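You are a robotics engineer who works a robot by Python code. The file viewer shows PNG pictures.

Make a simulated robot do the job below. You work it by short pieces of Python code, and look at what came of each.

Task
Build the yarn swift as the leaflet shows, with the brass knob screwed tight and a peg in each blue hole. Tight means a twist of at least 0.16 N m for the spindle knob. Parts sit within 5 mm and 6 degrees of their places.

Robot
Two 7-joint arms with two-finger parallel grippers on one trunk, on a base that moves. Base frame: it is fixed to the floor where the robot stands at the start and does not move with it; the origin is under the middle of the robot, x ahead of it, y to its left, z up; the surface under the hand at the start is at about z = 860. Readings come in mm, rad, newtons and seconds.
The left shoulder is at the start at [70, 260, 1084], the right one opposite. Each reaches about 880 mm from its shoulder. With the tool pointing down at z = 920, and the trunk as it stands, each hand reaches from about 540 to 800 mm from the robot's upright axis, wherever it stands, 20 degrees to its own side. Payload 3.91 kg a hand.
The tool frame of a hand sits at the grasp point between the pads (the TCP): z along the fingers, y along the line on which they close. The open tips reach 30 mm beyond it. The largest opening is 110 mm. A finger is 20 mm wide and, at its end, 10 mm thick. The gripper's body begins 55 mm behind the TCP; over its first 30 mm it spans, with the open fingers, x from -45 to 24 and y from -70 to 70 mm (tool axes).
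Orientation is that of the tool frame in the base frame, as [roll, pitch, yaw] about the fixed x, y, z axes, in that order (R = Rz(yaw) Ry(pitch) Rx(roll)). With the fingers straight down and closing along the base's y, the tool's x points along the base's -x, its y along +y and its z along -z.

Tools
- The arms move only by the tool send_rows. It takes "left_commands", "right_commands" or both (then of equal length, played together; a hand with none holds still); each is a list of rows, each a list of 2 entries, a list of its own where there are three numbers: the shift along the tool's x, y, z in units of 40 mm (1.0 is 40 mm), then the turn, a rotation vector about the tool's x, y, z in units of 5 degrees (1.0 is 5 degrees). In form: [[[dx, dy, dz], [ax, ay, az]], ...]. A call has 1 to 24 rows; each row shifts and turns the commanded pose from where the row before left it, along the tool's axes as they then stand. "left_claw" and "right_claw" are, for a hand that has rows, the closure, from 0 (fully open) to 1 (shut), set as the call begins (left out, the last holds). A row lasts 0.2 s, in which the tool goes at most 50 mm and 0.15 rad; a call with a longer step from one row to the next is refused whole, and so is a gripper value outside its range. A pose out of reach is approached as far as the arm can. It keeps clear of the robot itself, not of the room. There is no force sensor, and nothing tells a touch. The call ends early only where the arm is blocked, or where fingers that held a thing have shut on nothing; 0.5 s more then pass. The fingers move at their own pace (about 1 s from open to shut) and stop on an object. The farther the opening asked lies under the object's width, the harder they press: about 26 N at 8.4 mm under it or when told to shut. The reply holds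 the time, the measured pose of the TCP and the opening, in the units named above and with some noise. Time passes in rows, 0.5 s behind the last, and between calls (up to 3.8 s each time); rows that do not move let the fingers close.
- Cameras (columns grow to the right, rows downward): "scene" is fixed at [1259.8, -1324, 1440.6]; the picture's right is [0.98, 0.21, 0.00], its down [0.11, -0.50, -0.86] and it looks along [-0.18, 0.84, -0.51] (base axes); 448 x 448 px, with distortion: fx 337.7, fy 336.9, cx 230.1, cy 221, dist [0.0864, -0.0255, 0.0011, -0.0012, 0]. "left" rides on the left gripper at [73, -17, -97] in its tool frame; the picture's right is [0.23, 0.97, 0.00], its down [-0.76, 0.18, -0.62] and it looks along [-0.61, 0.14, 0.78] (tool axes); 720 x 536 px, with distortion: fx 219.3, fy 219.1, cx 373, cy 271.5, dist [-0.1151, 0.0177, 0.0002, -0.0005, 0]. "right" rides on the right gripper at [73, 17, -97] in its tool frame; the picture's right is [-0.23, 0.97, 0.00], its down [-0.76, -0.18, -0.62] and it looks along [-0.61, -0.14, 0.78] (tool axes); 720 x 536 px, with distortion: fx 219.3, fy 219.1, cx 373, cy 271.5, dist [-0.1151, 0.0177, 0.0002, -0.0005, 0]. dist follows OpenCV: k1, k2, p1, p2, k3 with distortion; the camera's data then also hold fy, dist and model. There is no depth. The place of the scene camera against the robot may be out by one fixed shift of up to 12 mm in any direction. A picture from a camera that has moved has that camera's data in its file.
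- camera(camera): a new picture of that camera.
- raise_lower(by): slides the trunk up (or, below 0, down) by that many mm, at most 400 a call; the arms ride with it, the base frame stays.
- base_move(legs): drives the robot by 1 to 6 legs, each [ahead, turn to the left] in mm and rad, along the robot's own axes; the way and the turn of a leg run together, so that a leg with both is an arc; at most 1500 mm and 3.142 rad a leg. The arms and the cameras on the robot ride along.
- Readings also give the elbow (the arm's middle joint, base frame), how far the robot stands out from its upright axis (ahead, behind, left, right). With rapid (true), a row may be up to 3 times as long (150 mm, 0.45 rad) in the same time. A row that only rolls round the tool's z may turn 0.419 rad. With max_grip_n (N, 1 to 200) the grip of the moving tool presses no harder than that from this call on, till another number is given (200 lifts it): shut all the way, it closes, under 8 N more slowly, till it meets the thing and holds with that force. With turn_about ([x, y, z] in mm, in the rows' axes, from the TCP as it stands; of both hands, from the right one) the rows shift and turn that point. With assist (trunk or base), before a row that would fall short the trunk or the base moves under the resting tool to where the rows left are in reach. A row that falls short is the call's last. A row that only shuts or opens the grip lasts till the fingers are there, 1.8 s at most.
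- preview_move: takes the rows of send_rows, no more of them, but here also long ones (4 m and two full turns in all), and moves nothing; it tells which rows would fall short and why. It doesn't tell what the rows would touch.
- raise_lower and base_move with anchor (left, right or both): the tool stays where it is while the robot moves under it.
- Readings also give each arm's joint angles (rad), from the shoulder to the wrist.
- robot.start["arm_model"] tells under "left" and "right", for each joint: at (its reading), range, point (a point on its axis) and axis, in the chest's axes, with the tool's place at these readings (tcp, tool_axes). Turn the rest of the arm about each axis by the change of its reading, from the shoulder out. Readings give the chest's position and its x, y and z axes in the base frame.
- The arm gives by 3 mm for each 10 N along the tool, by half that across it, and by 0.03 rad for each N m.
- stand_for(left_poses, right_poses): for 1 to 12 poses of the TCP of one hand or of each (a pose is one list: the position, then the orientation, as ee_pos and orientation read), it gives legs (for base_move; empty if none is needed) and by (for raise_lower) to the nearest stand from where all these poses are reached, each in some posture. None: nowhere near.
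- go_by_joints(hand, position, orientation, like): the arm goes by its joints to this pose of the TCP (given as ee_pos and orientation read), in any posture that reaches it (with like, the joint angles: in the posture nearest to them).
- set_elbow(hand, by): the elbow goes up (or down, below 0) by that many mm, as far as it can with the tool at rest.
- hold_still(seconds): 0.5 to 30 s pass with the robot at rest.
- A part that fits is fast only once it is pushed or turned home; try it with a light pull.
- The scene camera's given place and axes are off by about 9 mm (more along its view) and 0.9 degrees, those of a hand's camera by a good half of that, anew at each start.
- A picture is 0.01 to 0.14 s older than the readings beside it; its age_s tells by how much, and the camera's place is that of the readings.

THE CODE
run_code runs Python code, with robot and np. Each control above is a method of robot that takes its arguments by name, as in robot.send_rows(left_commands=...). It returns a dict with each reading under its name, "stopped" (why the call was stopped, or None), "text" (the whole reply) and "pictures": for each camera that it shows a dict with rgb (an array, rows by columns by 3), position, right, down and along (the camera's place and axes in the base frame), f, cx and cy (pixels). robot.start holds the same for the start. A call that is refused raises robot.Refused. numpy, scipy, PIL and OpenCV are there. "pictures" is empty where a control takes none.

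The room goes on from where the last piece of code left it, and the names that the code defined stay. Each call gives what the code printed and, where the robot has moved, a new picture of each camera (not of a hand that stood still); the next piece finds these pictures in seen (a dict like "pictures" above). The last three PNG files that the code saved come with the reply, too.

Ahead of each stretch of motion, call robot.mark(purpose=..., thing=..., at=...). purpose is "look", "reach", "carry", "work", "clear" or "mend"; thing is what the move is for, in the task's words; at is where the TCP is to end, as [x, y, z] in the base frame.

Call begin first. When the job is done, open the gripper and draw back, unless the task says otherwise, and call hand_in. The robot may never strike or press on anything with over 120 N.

Request:
begin()

```text
The code runs in /workdir/runs/start0.
time_s: 0.0
left_ee_pos: [616.6, 224.6, 1096.8]
left_orientation: [-3.141, 0.0, 3.141]
left_opening: 110.0
left_joint angles: [2.293, 0.098, -2.398, 0.988, -1.459, 0.977, 2.197]
left_elbow: [368.2, 275.4, 1319.4]
right_ee_pos: [569.0, -296.7, 1026.6]
right_orientation: [3.141, 0.001, 3.14]
right_opening: 110.0
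right_joint angles: [2.234, 0.487, -2.107, 1.457, -1.459, 0.592, 2.416]
right_elbow: [354.6, -414.8, 1286.7]
trunk travel left (down, up): [-594.0, 346.0]
robot x, y, heading: [3.0, -2.1, -0.001]
stands out: [670.0, 284.0, 358.0, 497.0]
chest position: [-0.7, 0.1, 1084.2]
chest axes: [[1.0, 0.0, -0.0002], [0.0, 1.0, 0.0001], [0.0002, -0.0001, 1.0]]
at 0 s; pictures: scene, right, left
```

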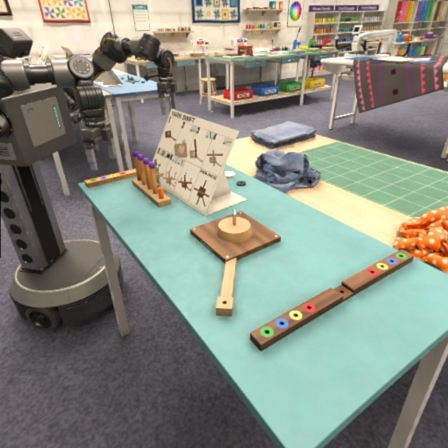

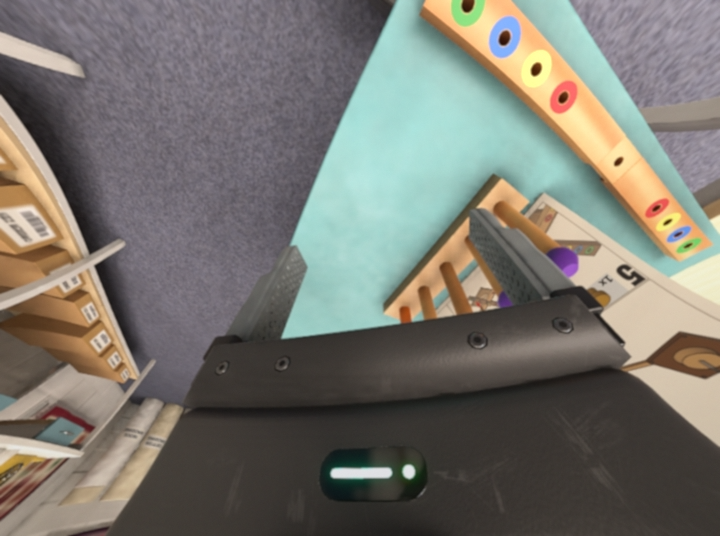

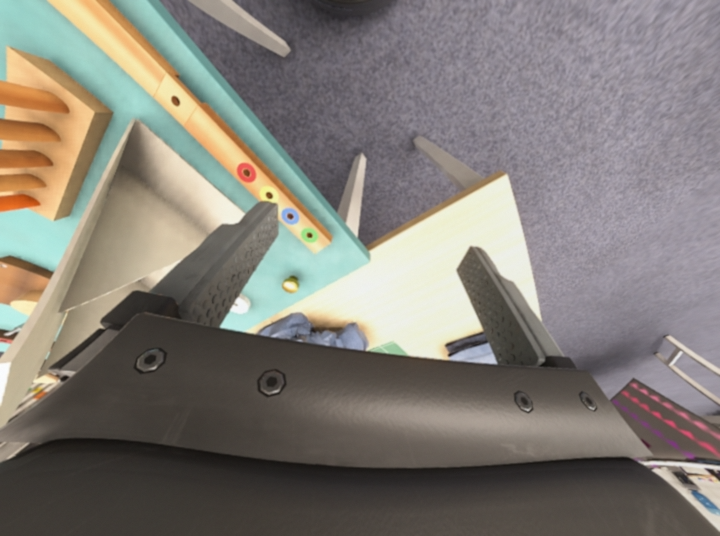

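```python
import cv2, PIL.Image as I
s=robot.start
print(s.keys())
for k,v in s.items():
    if k not in('pictures','text'): print(k,v)
for k,p in s['pictures'].items():
    print(k,{a:(b if a!='rgb' else b.shape) for a,b in p.items()})
def up(img,box,sc,name):
    x0,y0,x1,y1=box
    im=cv2.resize(img[y0:y1,x0:x1],None,fx=sc,fy=sc,interpolation=cv2.INTER_CUBIC)
    I.fromarray(im).save(name)
sc=s['pictures']['scene']['rgb']
up(sc,(70,90,300,280),5,'a.png')
up(sc,(180,190,430,360),4,'b.png')
up(sc,(140,100,250,220),9,'c.png')
```

```text
dict_keys(['stopped', 'text', 'time_s', 'left_ee_pos', 'left_orientation', 'left_opening', 'left_joint angles', 'left_elbow', 'right_ee_pos', 'right_orientation', 'right_opening', 'right_joint angles', 'right_elbow', 'trunk travel left (down, up)', 'robot x, y, heading', 'stands out', 'chest position', 'chest axes', 'pictures', 'arm_model'])
stopped None
time_s 0.0
left_ee_pos [616.6, 224.6, 1096.8]
left_orientation [-3.141, 0.0, 3.141]
left_opening 110.0
left_joint angles [2.293, 0.098, -2.398, 0.988, -1.459, 0.977, 2.197]
left_elbow [368.2, 275.4, 1319.4]
right_ee_pos [569.0, -296.7, 1026.6]
right_orientation [3.141, 0.001, 3.14]
right_opening 110.0
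right_joint angles [2.234, 0.487, -2.107, 1.457, -1.459, 0.592, 2.416]
right_elbow [354.6, -414.8, 1286.7]
trunk travel left (down, up) [-594.0, 346.0]
robot x, y, heading [3.0, -2.1, -0.001]
stands out [670.0, 284.0, 358.0, 497.0]
chest position [-0.7, 0.1, 1084.2]
chest axes [[1.0, 0.0, -0.0002], [0.0, 1.0, 0.0001], [0.0002, -0.0001, 1.0]]
arm_model {'left': {'at': [2.29389, 0.09826, -2.39773, 0.98821, -1.45997, 0.97773, 2.19772], 'range': [[-1.15192, 2.96706], [-0.40143, 2.56563], [-2.56563, 2.56563], [0.03491, 2.51327], [-1.46608, 1.46608], [-2.00713, 2.00713], [-3.00197, 3.00197]], 'point': [[69.8, 187.9, 0.1], [69.8, 260.2, 0.1], [154.5, 271.4, 74.8], [368.7, 276.4, 233.6], [578.2, 172.4, 245.0], [615.9, 224.5, 201.7], [615.9, 224.4, 146.7]], 'axis': [[0.0, -1.0, 0.0001], [-0.6618, 0.0, 0.7497], [-0.746, -0.0981, -0.6586], [0.3941, 0.7322, -0.5555], [-0.3277, -0.4527, -0.8293], [-0.8098, 0.5867, -0.0003], [-0.0003, 0.0001, 1.0]], 'slides': [False, False, False, False, False, False, False], 'tcp': [616.0, 224.4, 11.7], 'tool_axes': [[-1.0, 0.0001, -0.0003], [0.0001, 1.0, -0.0001], [0.0003, -0.0001, -1.0]]}, 'right': {'at': [2.23367, 0.4873, -2.10696, 1.457, -1.45997, 0.59202, 2.41484], 'range': [[-1.15192, 2.96706], [-0.40143, 2.56563], [-2.56563, 2.56563], [0.03491, 2.51327], [-1.46608, 1.46608], [-2.00713, 2.00713], [-3.00197, 3.00197]], 'point': [[69.8, -187.7, 0.1], [69.8, -260.1, 0.1], [148.8, -313.2, 61.9], [352.9, -413.7, 201.1], [536.1, -267.9, 197.1], [568.4, -296.7, 132.7], [568.4, -296.7, 77.7]], 'axis': [[0.0, -1.0, 0.0001], [0.6156, -0.0001, -0.7881], [0.6964, -0.4681, 0.544], [-0.3407, 0.4514, 0.8247], [0.6202, -0.5513, 0.558], [0.6646, 0.7472, -0.0003], [-0.0001, -0.0003, -1.0]], 'slides': [False, False, False, False, False, False, False], 'tcp': [568.4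, -296.8, -57.3], 'tool_axes': [[-1.0, 0.0002, 0.0001], [0.0002, 1.0, -0.0003], [-0.0001, -0.0003, -1.0]]}}
scene {'position': array([ 1259.8, -1324. ,  1440.6]), 'right': array([0.9781, 0.2081, 0.    ]), 'down': array([ 0.106 , -0.4983, -0.8605]), 'along': array([-0.179 ,  0.8417, -0.5094]), 'f': 337.7, 'cx': 230.1, 'cy': 221.0, 'fy': 336.9, 'dist': array([ 0.0864, -0.0255,  0.0011, -0.0012,  0.    ]), 'model': 'radial', 'age_s': 0.038, 'rgb': (448, 448, 3)}
right {'position': array([ 497. , -280. , 1124.6]), 'right': array([ 0.228 ,  0.9736, -0.    ]), 'down': array([ 0.7625, -0.1785,  0.6219]), 'along': array([ 0.6055, -0.1418, -0.7831]), 'f': 219.3, 'cx': 373.0, 'cy': 271.5, 'fy': 219.1, 'dist': array([-0.1151,  0.0177,  0.0002, -0.0005,  0.    ]), 'model': 'radial', 'age_s': 0.048, 'rgb': (536, 720, 3)}
left {'position': array([ 544.8,  206.6, 1190.8]), 'right': array([-2.268e-01,  9.740e-01, -3.000e-04]), 'down': array([0.7618, 0.1776, 0.623 ]), 'along': array([ 0.6068,  0.1412, -0.7822]), 'f': 219.3, 'cx': 373.0, 'cy': 271.5, 'fy': 219.1, 'dist': array([-0.1151,  0.0177,  0.0002, -0.0005,  0.    ]), 'model': 'radial', 'age_s': 0.028, 'rgb': (536, 720, 3)}
at 0 s; pictures: a.png, b.png, c.png
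```

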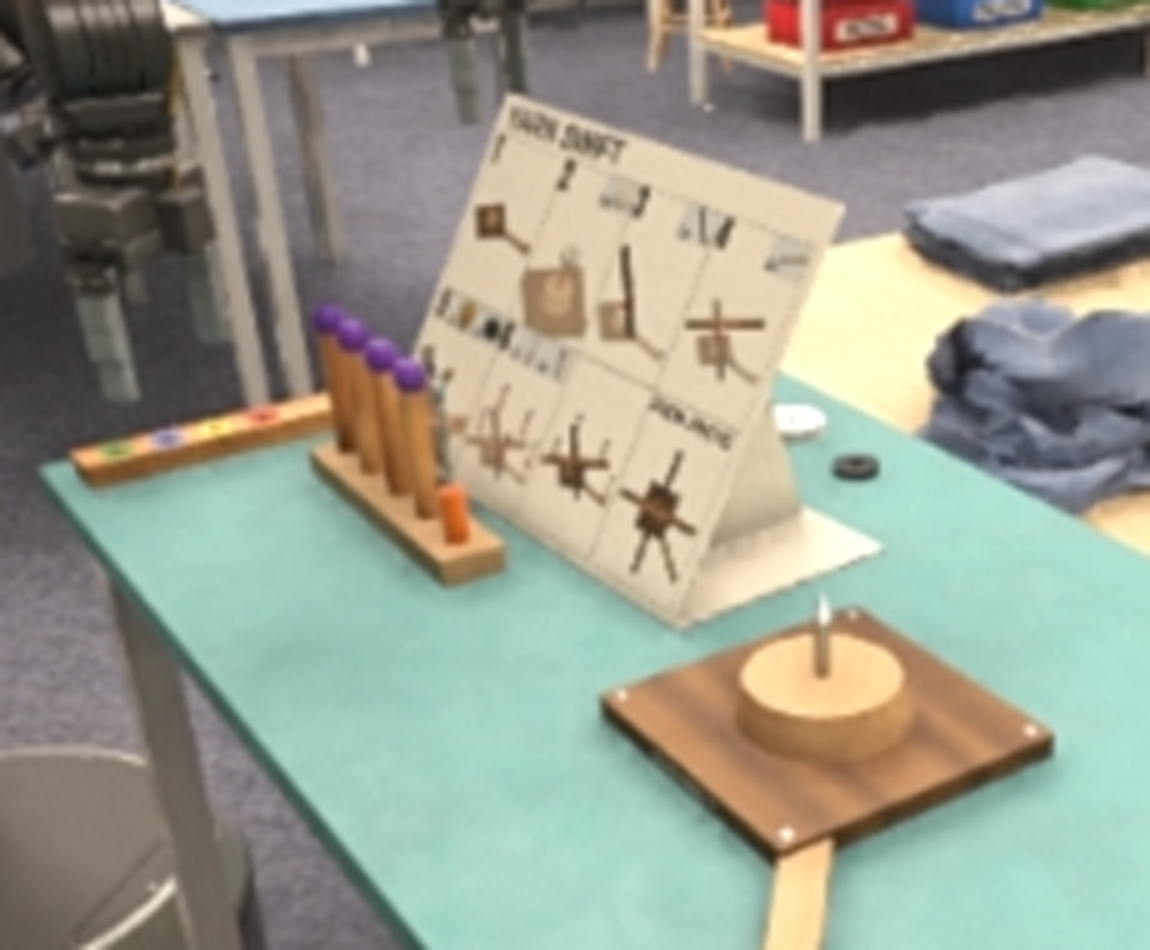

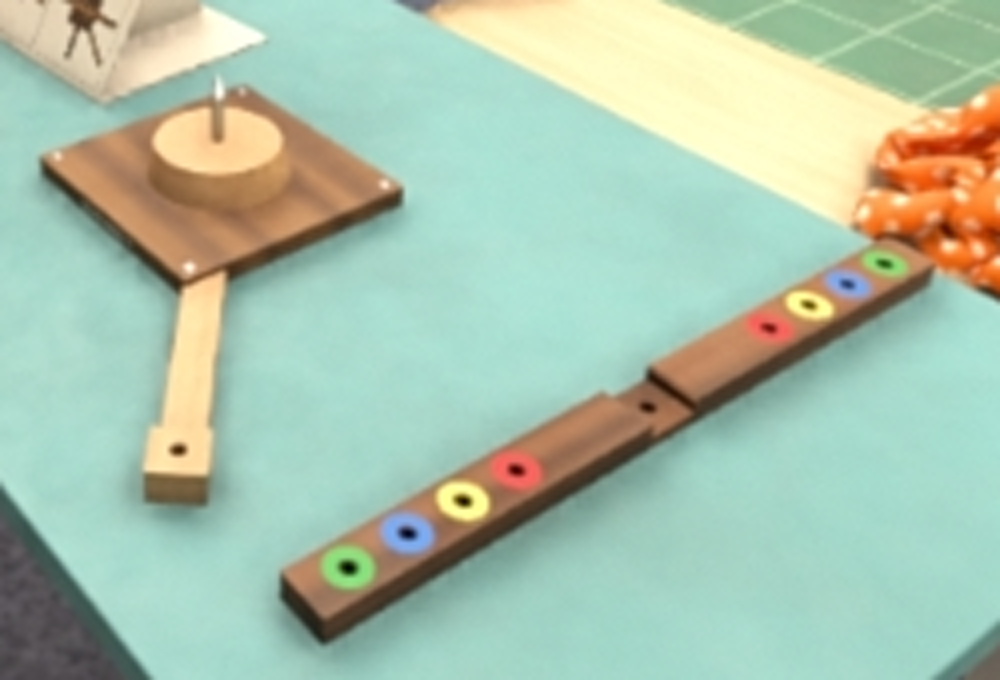

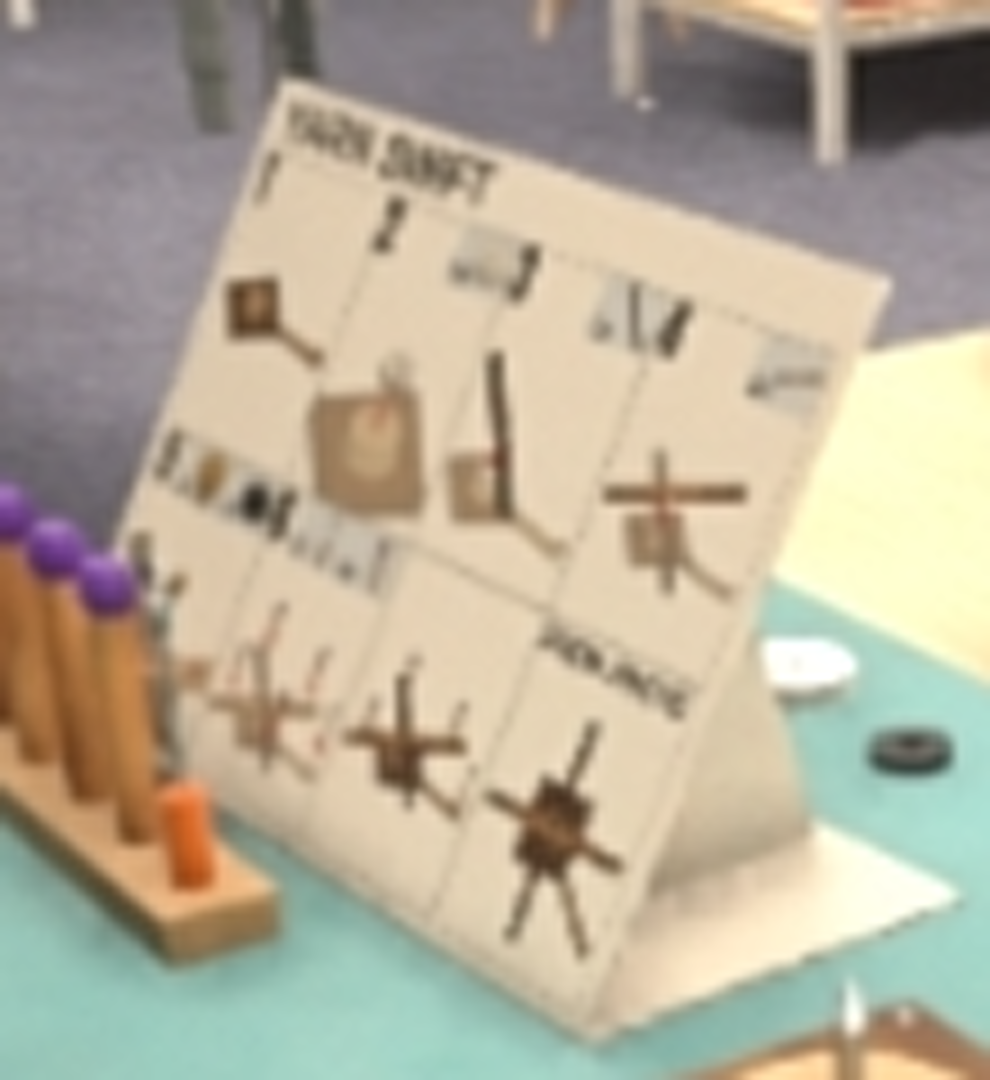

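```python
from scipy.spatial.transform import Rotation as Ro
np.set_printoptions(precision=3,suppress=True,linewidth=160)
def Kof(p): return np.array([[p['f'],0,p['cx']],[0,p.get('fy',p['f']),p['cy']],[0,0,1.]])
def Rc(p): return np.array([p['right'],p['down'],p['along']],float)  # world->cam
def ray(p,uv):
    n=cv2.undistortPointsIter(np.array(uv,float).reshape(-1,1,2),Kof(p),np.array(p['dist']),None,None,(3,200,1e-10)).reshape(-1,2)
    d=np.c_[n,np.ones(len(n))]@Rc(p)
    return d/np.linalg.norm(d,axis=1,keepdims=True)
def onz(p,uv,z):
    d=ray(p,uv);o=np.array(p['position'],float)
    return (o+d*((z-o[2])/d[:,2:3])).squeeze()
def proj(p,X):
    X=np.array(X,float);sh=X.shape[:-1]
    c=(X.reshape(-1,3)-p['position'])@Rc(p).T
    z=np.where(c[:,2]>1e-6,c[:,2],np.nan)
    x=c[:,0]/z;y=c[:,1]/z;r2=x*x+y*y
    k1,k2,p1,p2,k3=p['dist']
    f=1+k1*r2+k2*r2*r2+k3*r2**3
    if k2<0: f=np.where(r2<1.6,f,np.nan)
    xd=x*f+2*p1*x*y+p2*(r2+2*x*x);yd=y*f+p1*(r2+2*y*y)+2*p2*x*y
    return np.c_[p['f']*xd+p['cx'],p['fy']*yd+p['cy']].reshape(sh+(2,))
def tri(obs):
    A=np.zeros((3,3));b=np.zeros(3)
    for p,uv in obs:
        d=ray(p,uv)[0];M=np.eye(3)-np.outer(d,d);A+=M;b+=M@p['position']
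    X=np.linalg.solve(A,b)
    return X,[float(np.linalg.norm(proj(p,X)-uv)) for p,uv in obs]
def warp(p,O,U,V,w,h,rgb=None):
    j,i=np.meshgrid(np.arange(w),np.arange(h))
    X=np.array(O)+j[...,None]*np.array(U)+i[...,None]*np.array(V)
    uv=np.nan_to_num(proj(p,X),nan=-10).clip(-10,5000).astype(np.float32)
    return cv2.remap(p['rgb'] if rgb is None else rgb,uv[...,0],uv[...,1],cv2.INTER_CUBIC)
def top(p,z,x0,x1,y0,y1,res,grid=100):
    # x to right, y up
    w=int((x1-x0)/res);h=int((y1-y0)/res)
    im=warp(p,[x0,y1,z],[res,0,0],[0,-res,0],w,h).copy()
    if grid:
        for x in np.arange(np.ceil(x0/grid)*grid,x1,grid):
            u=int((x-x0)/res);cv2.line(im,(u,0),(u,h),(0,0,0),1);cv2.putText(im,str(int(x)),(u+2,12),0,0.4,(255,0,0),1)
        for y in np.arange(np.ceil(y0/grid)*grid,y1,grid):
            v=int((y1-y)/res);cv2.line(im,(0,v),(w,v),(0,0,0),1);cv2.putText(im,str(int(y)),(2,v-2),0,0.4,(255,0,0),1)
    return im
def avg(cam,n=8):
    ps=[robot.camera(camera=cam)['pictures'][cam] for _ in range(n)]
    p=dict(ps[0]);p['rgb']=np.mean([q['rgb'].astype(float) for q in ps],0).round().astype(np.uint8)
    for k in('position','right','down','along'): p[k]=np.mean([q[k] for q in ps],0)
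    return p
def save(im,n): I.fromarray(im).save(n)
r=robot.camera(camera='scene');print(r['text'])
S0=avg('scene',12);R0=avg('right',4);L0=avg('left',4)
save(top(S0,860,200,1900,-1200,500,1.6),'a.png')
save(top(R0,860,300,1200,-700,300,1),'b.png')
save(top(L0,860,300,1200,-700,300,1),'c.png')
```

```text
taken
at 0 s; pictures: a.png, b.png, c.png
```

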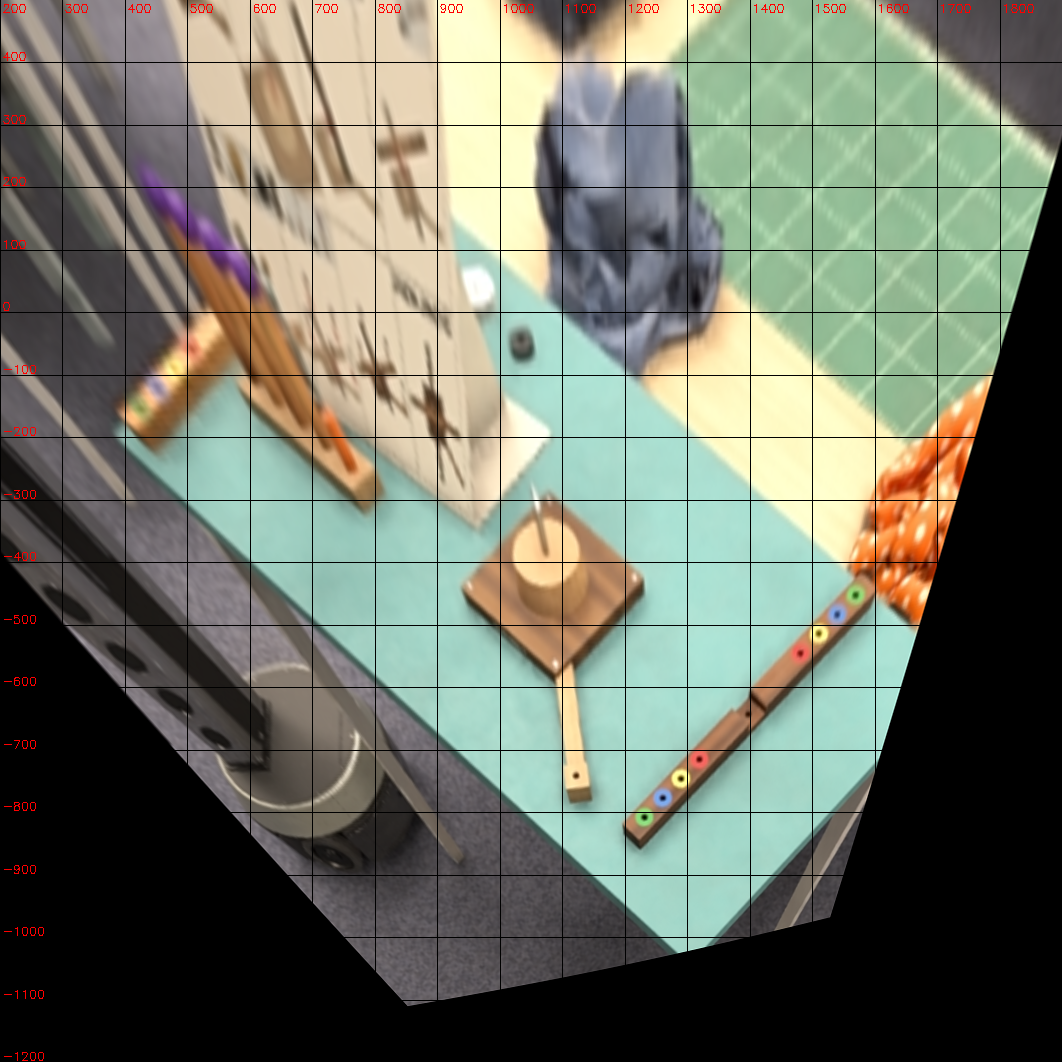

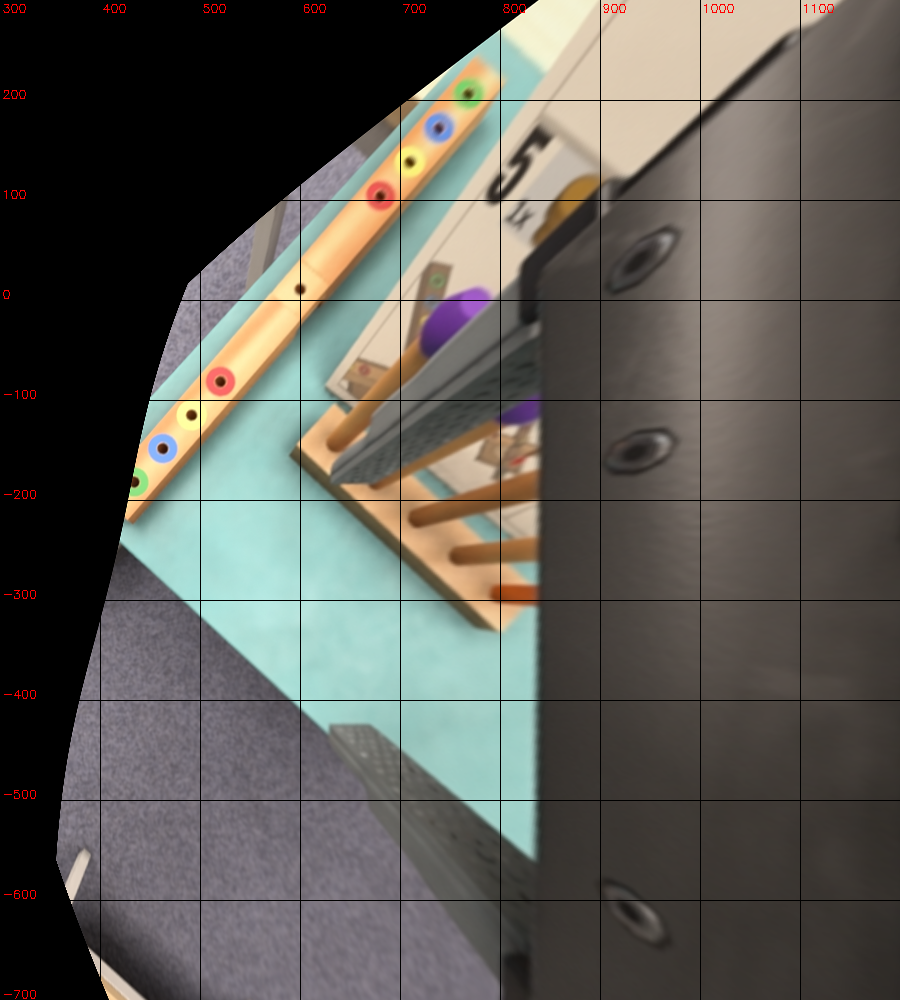

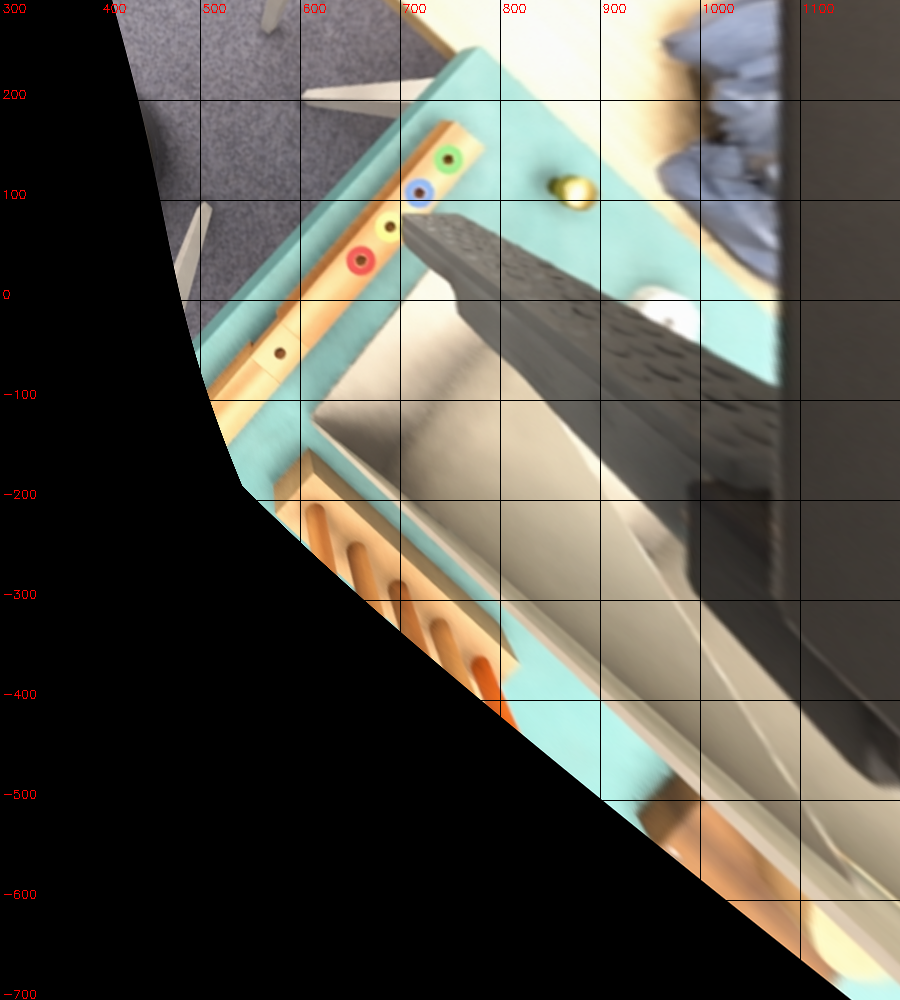

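```python
save(top(R0,0,-700,2000,-2500,800,3,500),'a.png')
save(top(L0,0,-700,2000,-800,2500,3,500),'b.png')
save(cv2.resize(S0['rgb'],None,fx=3,fy=3,interpolation=cv2.INTER_CUBIC),'c.png')
```

```text
at 0 s; pictures: a.png, b.png, c.png
```

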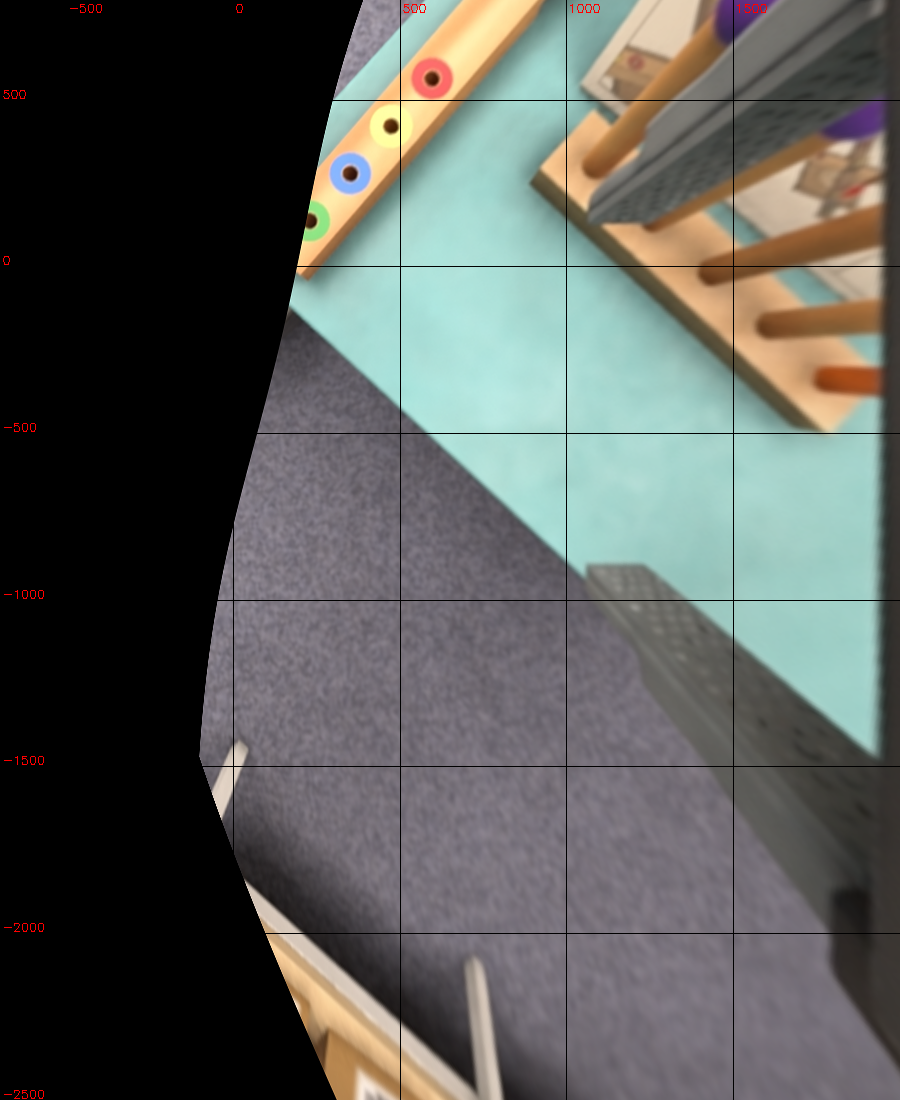

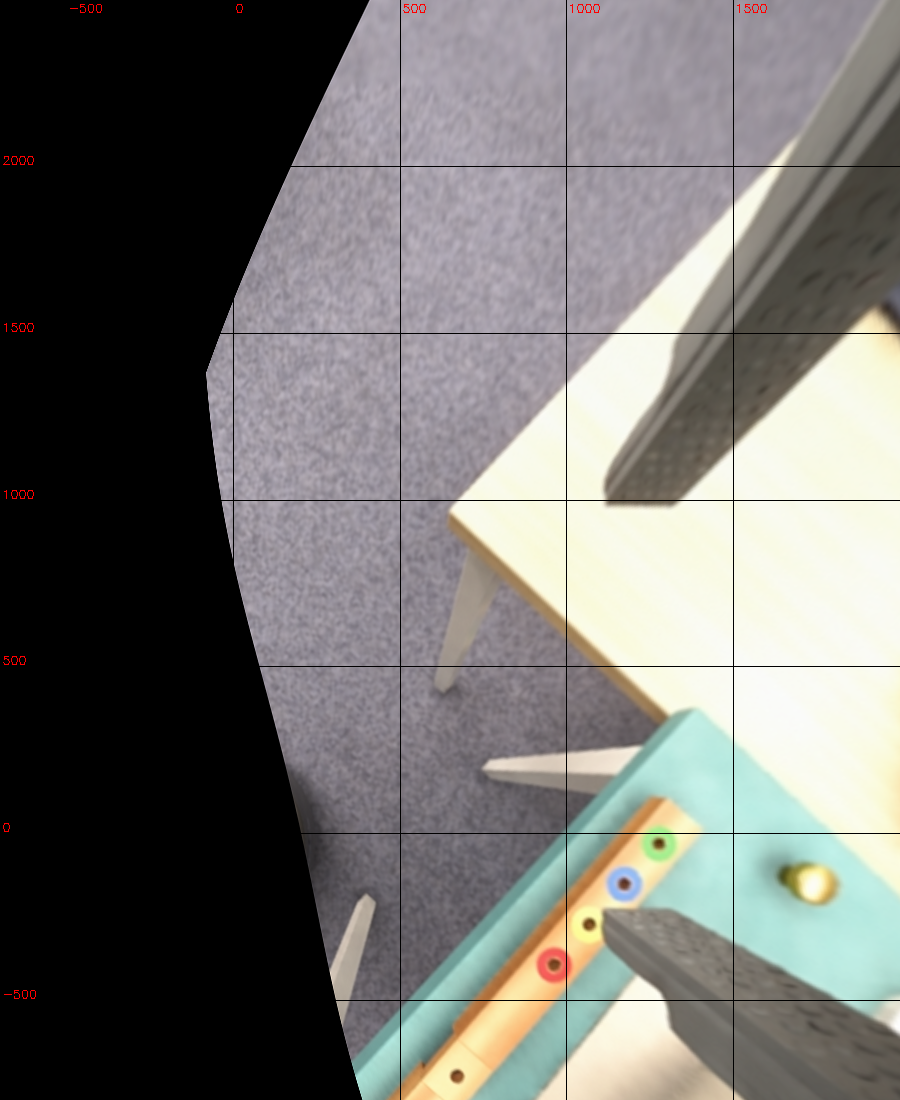

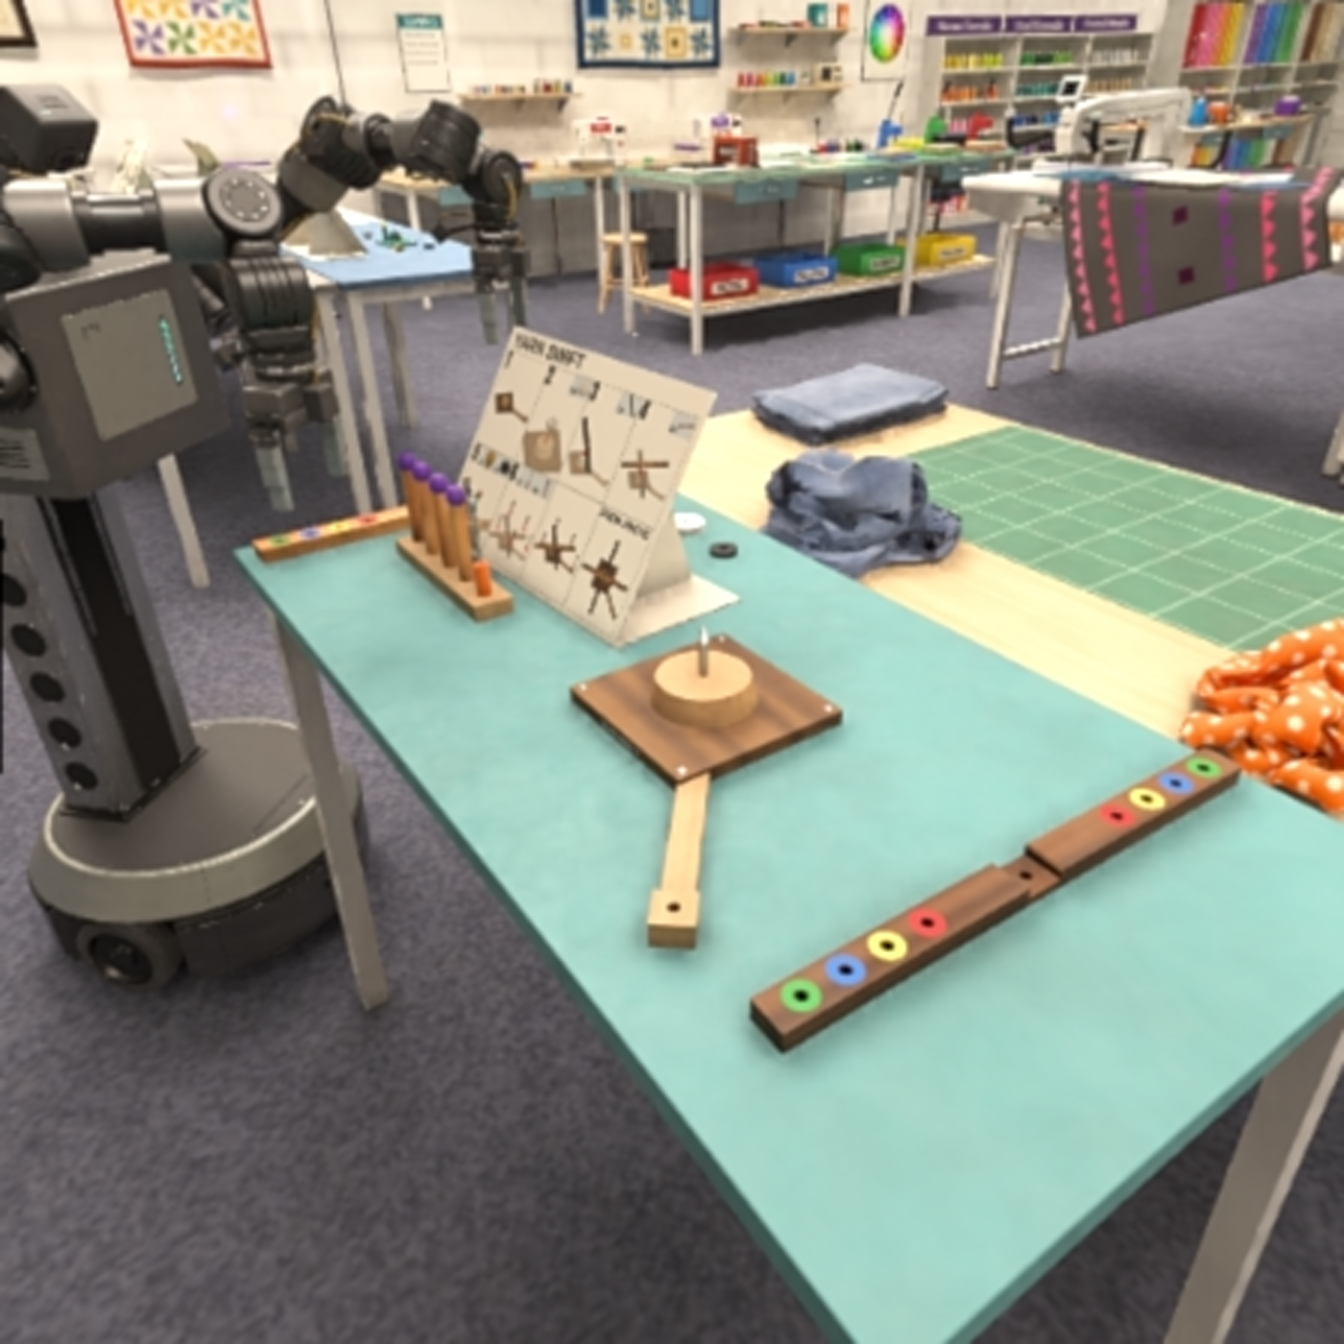

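```python
up(R0['rgb'],(360,0,720,400),3,'a.png')
up(L0['rgb'],(0,0,400,400),3,'b.png')
up(R0['rgb'],(0,0,420,536),2,'c.png')
```

```text
at 0 s; pictures: a.png, b.png, c.png
```

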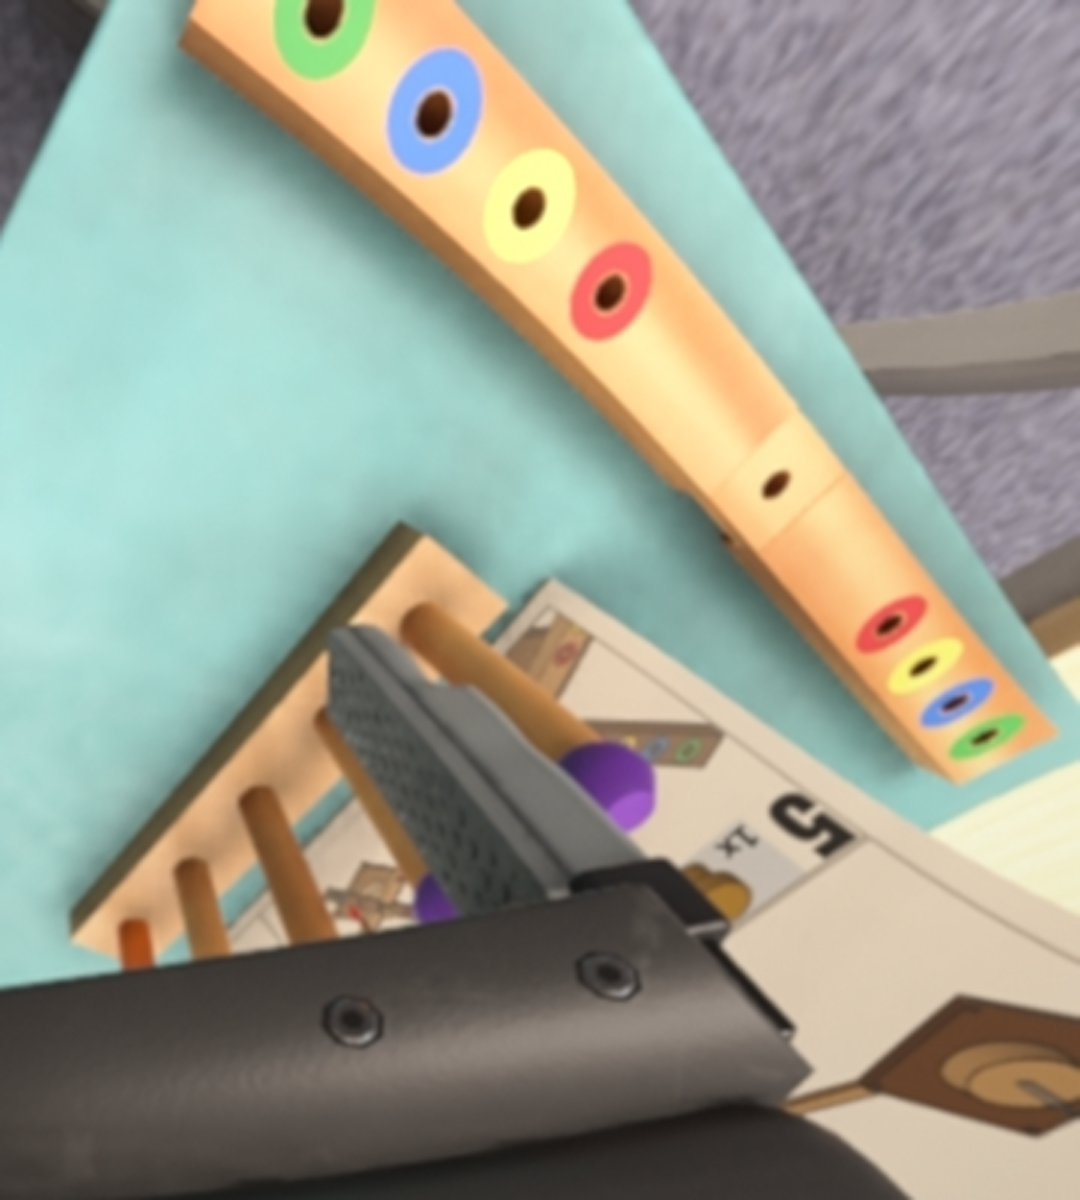

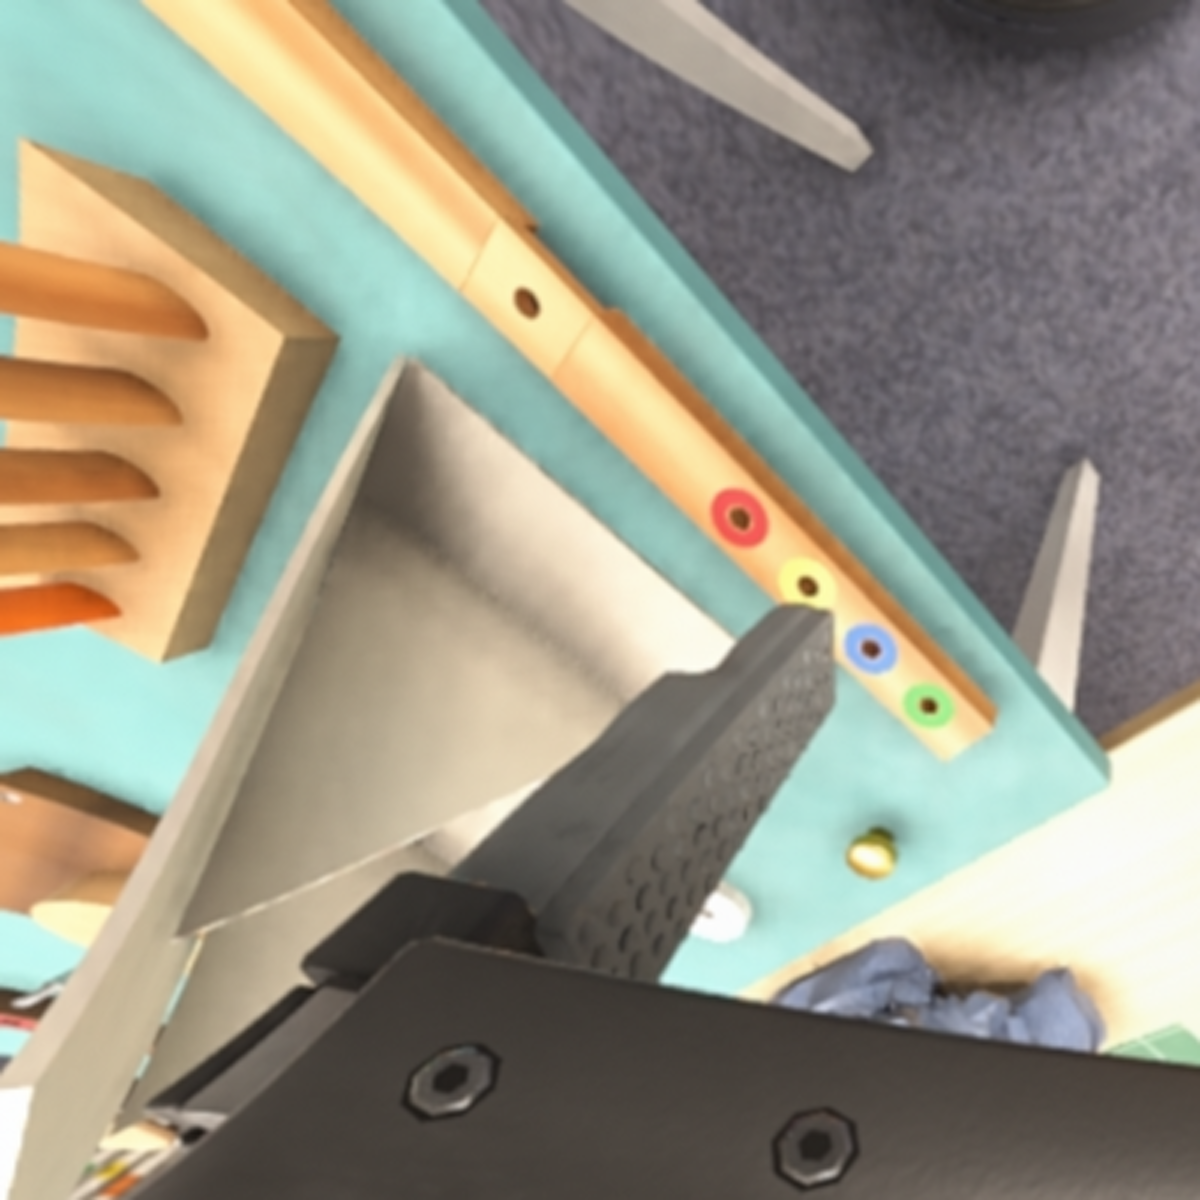

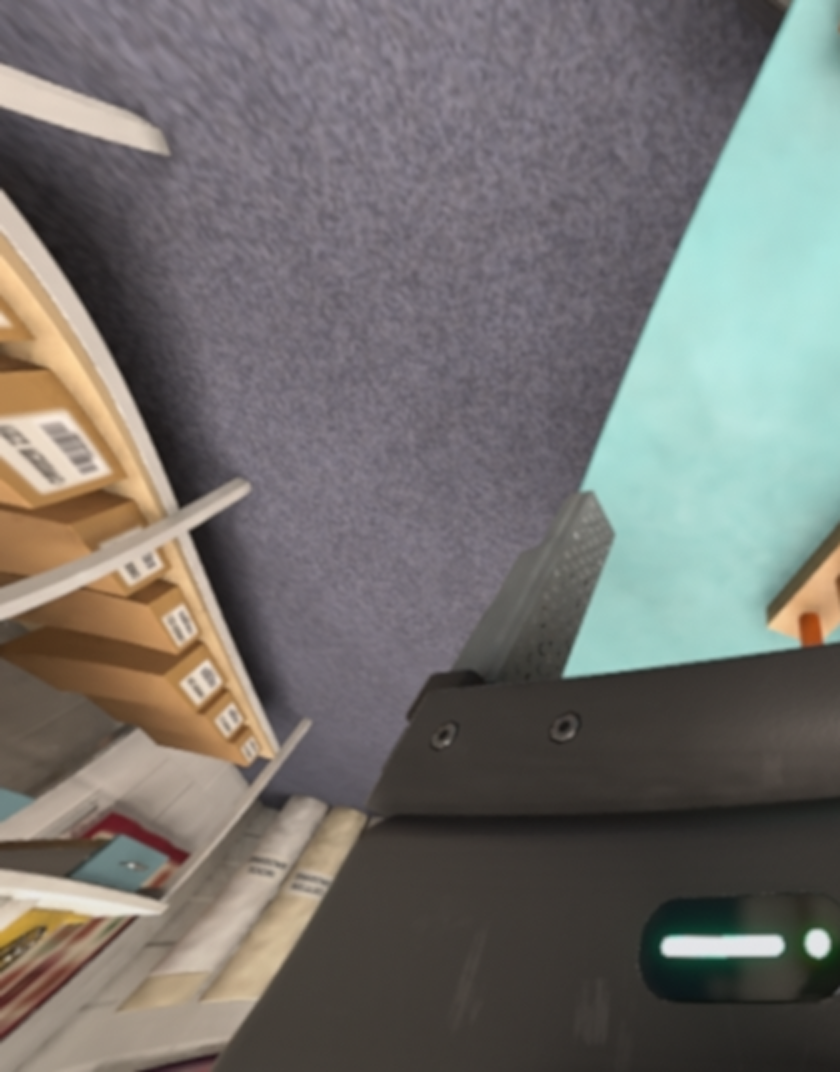

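```python
def U(pt,box,sc): return np.array([(pt[0]+.5)/sc-.5+box[0],(pt[1]+.5)/sc-.5+box[1]])
rr=lambda *p:U(p,(360,0),3); ll=lambda *p:U(p,(0,0),3); ss=lambda *p:U(p,(0,0),3)
pts={
'c':[(R0,rr(776,484)),(L0,ll(526,302))],
'red2':[(R0,rr(890,624)),(L0,ll(739,518))],
'yel2':[(R0,rr(923,666)),(L0,ll(807,586))],
'blu2':[(R0,rr(955,703)),(L0,ll(871,649))],
'grn2':[(R0,rr(985,737)),(L0,ll(929,706))],
'leafBL':[(R0,rr(551,578)),(L0,ll(404,357))],
'rackTL_back':[(R0,rr(508,606)),(L0,ll(284,337))],
'rackTL_front':[(R0,rr(426,536)),(L0,ll(20,139))],
'grn1':[(R0,rr(323,14)),(S0,ss(279,541))],
'blu1':[(R0,rr(433,113)),(S0,ss(310,533))],
'red1':[(R0,rr(609,292)),(S0,ss(368,520))],
'rackTR_front':[(R0,rr(71,937)),(S0,ss(477,607))],
}
for k,o in pts.items(): print(k,*tri(o))
print('table corner BL',onz(L0,ll(1110,780),860),'front edge',onz(R0,[rr(0,240),rr(110,0),(282,338)],860))
print('left edge',onz(R0,[rr(627,0),rr(1050,660)],860),onz(L0,[ll(440,0),ll(1000,660)],860))
print('scene FL',onz(S0,ss(234,551),860))
print('legs',onz(L0,[ll(862,160),ll(1088,465)],0),onz(R0,[(84,75),(124,243)],0),onz(S0,ss(374,1005),0),onz(L0,(417,141),0))
```

```text
c [580.683 -27.465 894.779] [5.396197504666416, 4.6798080407546845]
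red2 [652.6    55.043 893.112] [3.014973414800503, 2.6978012006996397]
yel2 [679.125  85.286 892.437] [2.6207206206831333, 2.3961897441804454]
blu2 [705.612 116.169 891.799] [2.182340751532662, 2.028584754399222]
grn2 [731.984 146.721 891.429] [1.9467553171882788, 1.8290590473206587]
leafBL [ 610.373 -100.867  881.241] [3.352655769020583, 3.078866957845407]
rackTL_back [ 609.403 -129.745  899.617] [3.792755849747684, 3.6488534828011505]
rackTL_front [ 576.338 -164.743  901.153] [4.880840297973373, 8.19000111963215]
grn1 [ 440.837 -183.903  873.286] [6.243483349159067, 1.1913863717222681]
blu1 [ 467.23  -151.245  872.939] [5.761086518513097, 1.2250695696277571]
red1 [521.088 -86.012 870.469] [3.3686234436784965, 0.7725109664892186]
rackTR_front [ 782.589 -325.05   878.454] [3.0090512907606732, 1.4052353885152304]
table corner BL [775.545 253.956 860.   ] front edge [[ 469.17  -286.556  860.   ]
 [ 418.935 -241.18   860.   ]
 [ 832.703 -556.167  860.   ]]
left edge [[449.911 -96.499 860.   ]
 [720.264 199.905 860.   ]] [[494.769 -52.814 860.   ]
 [710.537 177.926 860.   ]]
scene FL [ 385.789 -197.864  860.   ]
legs [[ 410.609 -193.608    0.   ]
 [ 753.834  200.557    0.   ]] [[   39.018 -1439.756     0.   ]
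 [  733.751 -2087.401     0.   ]] [ 453.591 -212.891    0.   ] [628.834 445.911   0.   ]
at 0 s; pictures: none, as the robot has not moved
```

```python
TH=np.radians(-42.6);eu=np.array([np.cos(TH),np.sin(TH),0]);ev=np.array([-np.sin(TH),np.cos(TH),0]);ez=np.array([0,0,1.])
O=np.array([372,-200,0.]);RT=np.c_[eu,ev,ez]
def T(X): return (np.array(X,float)-O)@RT
def W(x): return np.array(x,float)@RT.T+O
BR=onz(S0,ss(617,645),860);print('BR',T(BR),'foot back',T(onz(S0,ss(739,598),860)))
def onplane(p,uv,P0,n):
    d=ray(p,uv)[0];o=p['position'];return o+d*((P0-o)@n)/(d@n)
TR=onplane(S0,ss(717,390),BR,eu);print('TR',T(TR))
TL=onz(S0,ss(516,327),TR[2]);print('TL',T(TL))
for k,uv,z in [('white',(688,522),868),('black',(723,548),868),('spindle base',(703,675),915),('out hole',(673,907),890),('dark c',(1025,875),871),('dgreen1',(800,996),882),('dgreen2',(1203,767),882),('dblue1',(846,969),882),('dblue2',(1175,782),882),('plate',(682,771),878),('plate',(583,687),878),('plate',(828,709),878),('plate',(722,639),878),('FL',(234,551),860),('edge',(860,1340),860),('backedge',(1340,825),860),('backedge',(690,497),860),('guide',(483,592),882)]:
    print(k,T(onz(S0,ss(*uv),z)))
print('L0',T(onz(L0,[ll(875,838),ll(712,910),ll(404,357)],865)))
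for i in range(4):
    r=robot.camera(camera='left');p=r['pictures']['left'];print(r.keys(),p['position'],p['along'])
n=np.cross(TL-TR,BR-TR)
w=np.linalg.norm(TR-TL);h=np.linalg.norm(TR-BR);print(w,h)
save(warp(S0,TL,(TR-TL)/w/2.5,(BR-TR)/h/2.5,int(w*2.5),int(h*2.5)),'a.png')
```

```text
BR [529.417 296.458 860.   ] foot back [515.858 485.895 860.   ]
TR [ 529.417  436.674 1133.382]
TL [ 137.115  395.29  1133.382]
white [292.199 564.986 868.   ]
black [395.179 551.15  868.   ]
spindle base [714.941 284.822 915.   ]
out hole [942.67   91.768 890.   ]
dark c [1059.948  356.682  871.   ]
dgreen1 [1056.891  119.869  882.   ]
dgreen2 [1064.251  593.038  882.   ]
dblue1 [1057.396  162.484  882.   ]
dblue2 [1063.135  552.126  882.   ]
plate [793.145 204.383 878.   ]
plate [612.477 203.997 878.   ]
plate [792.789 384.978 878.   ]
plate [614.168 384.915 878.   ]
FL [  8.704  10.906 860.   ]
edge [1229.253   13.022  860.   ]
backedge [1163.7    641.687  860.   ]
backedge [196.604 636.322 860.   ]
guide [355.862 212.775 882.   ]
L0 [[142.88  555.061 865.   ]
 [304.19  532.537 865.   ]
 [117.554 223.499 865.   ]]
dict_keys(['stopped', 'text', 'taken', 'pictures']) [ 544.8  206.6 1190.8] [ 0.607  0.141 -0.782]
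dict_keys(['stopped', 'text', 'taken', 'pictures']) [ 544.8  206.6 1190.8] [ 0.607  0.141 -0.782]
dict_keys(['stopped', 'text', 'taken', 'pictures']) [ 544.8  206.6 1190.8] [ 0.607  0.141 -0.782]
dict_keys(['stopped', 'text', 'taken', 'pictures']) [ 544.8  206.6 1190.8] [ 0.607  0.141 -0.782]
394.478554347725 307.24301394357605
at 0 s; pictures: a.png
```

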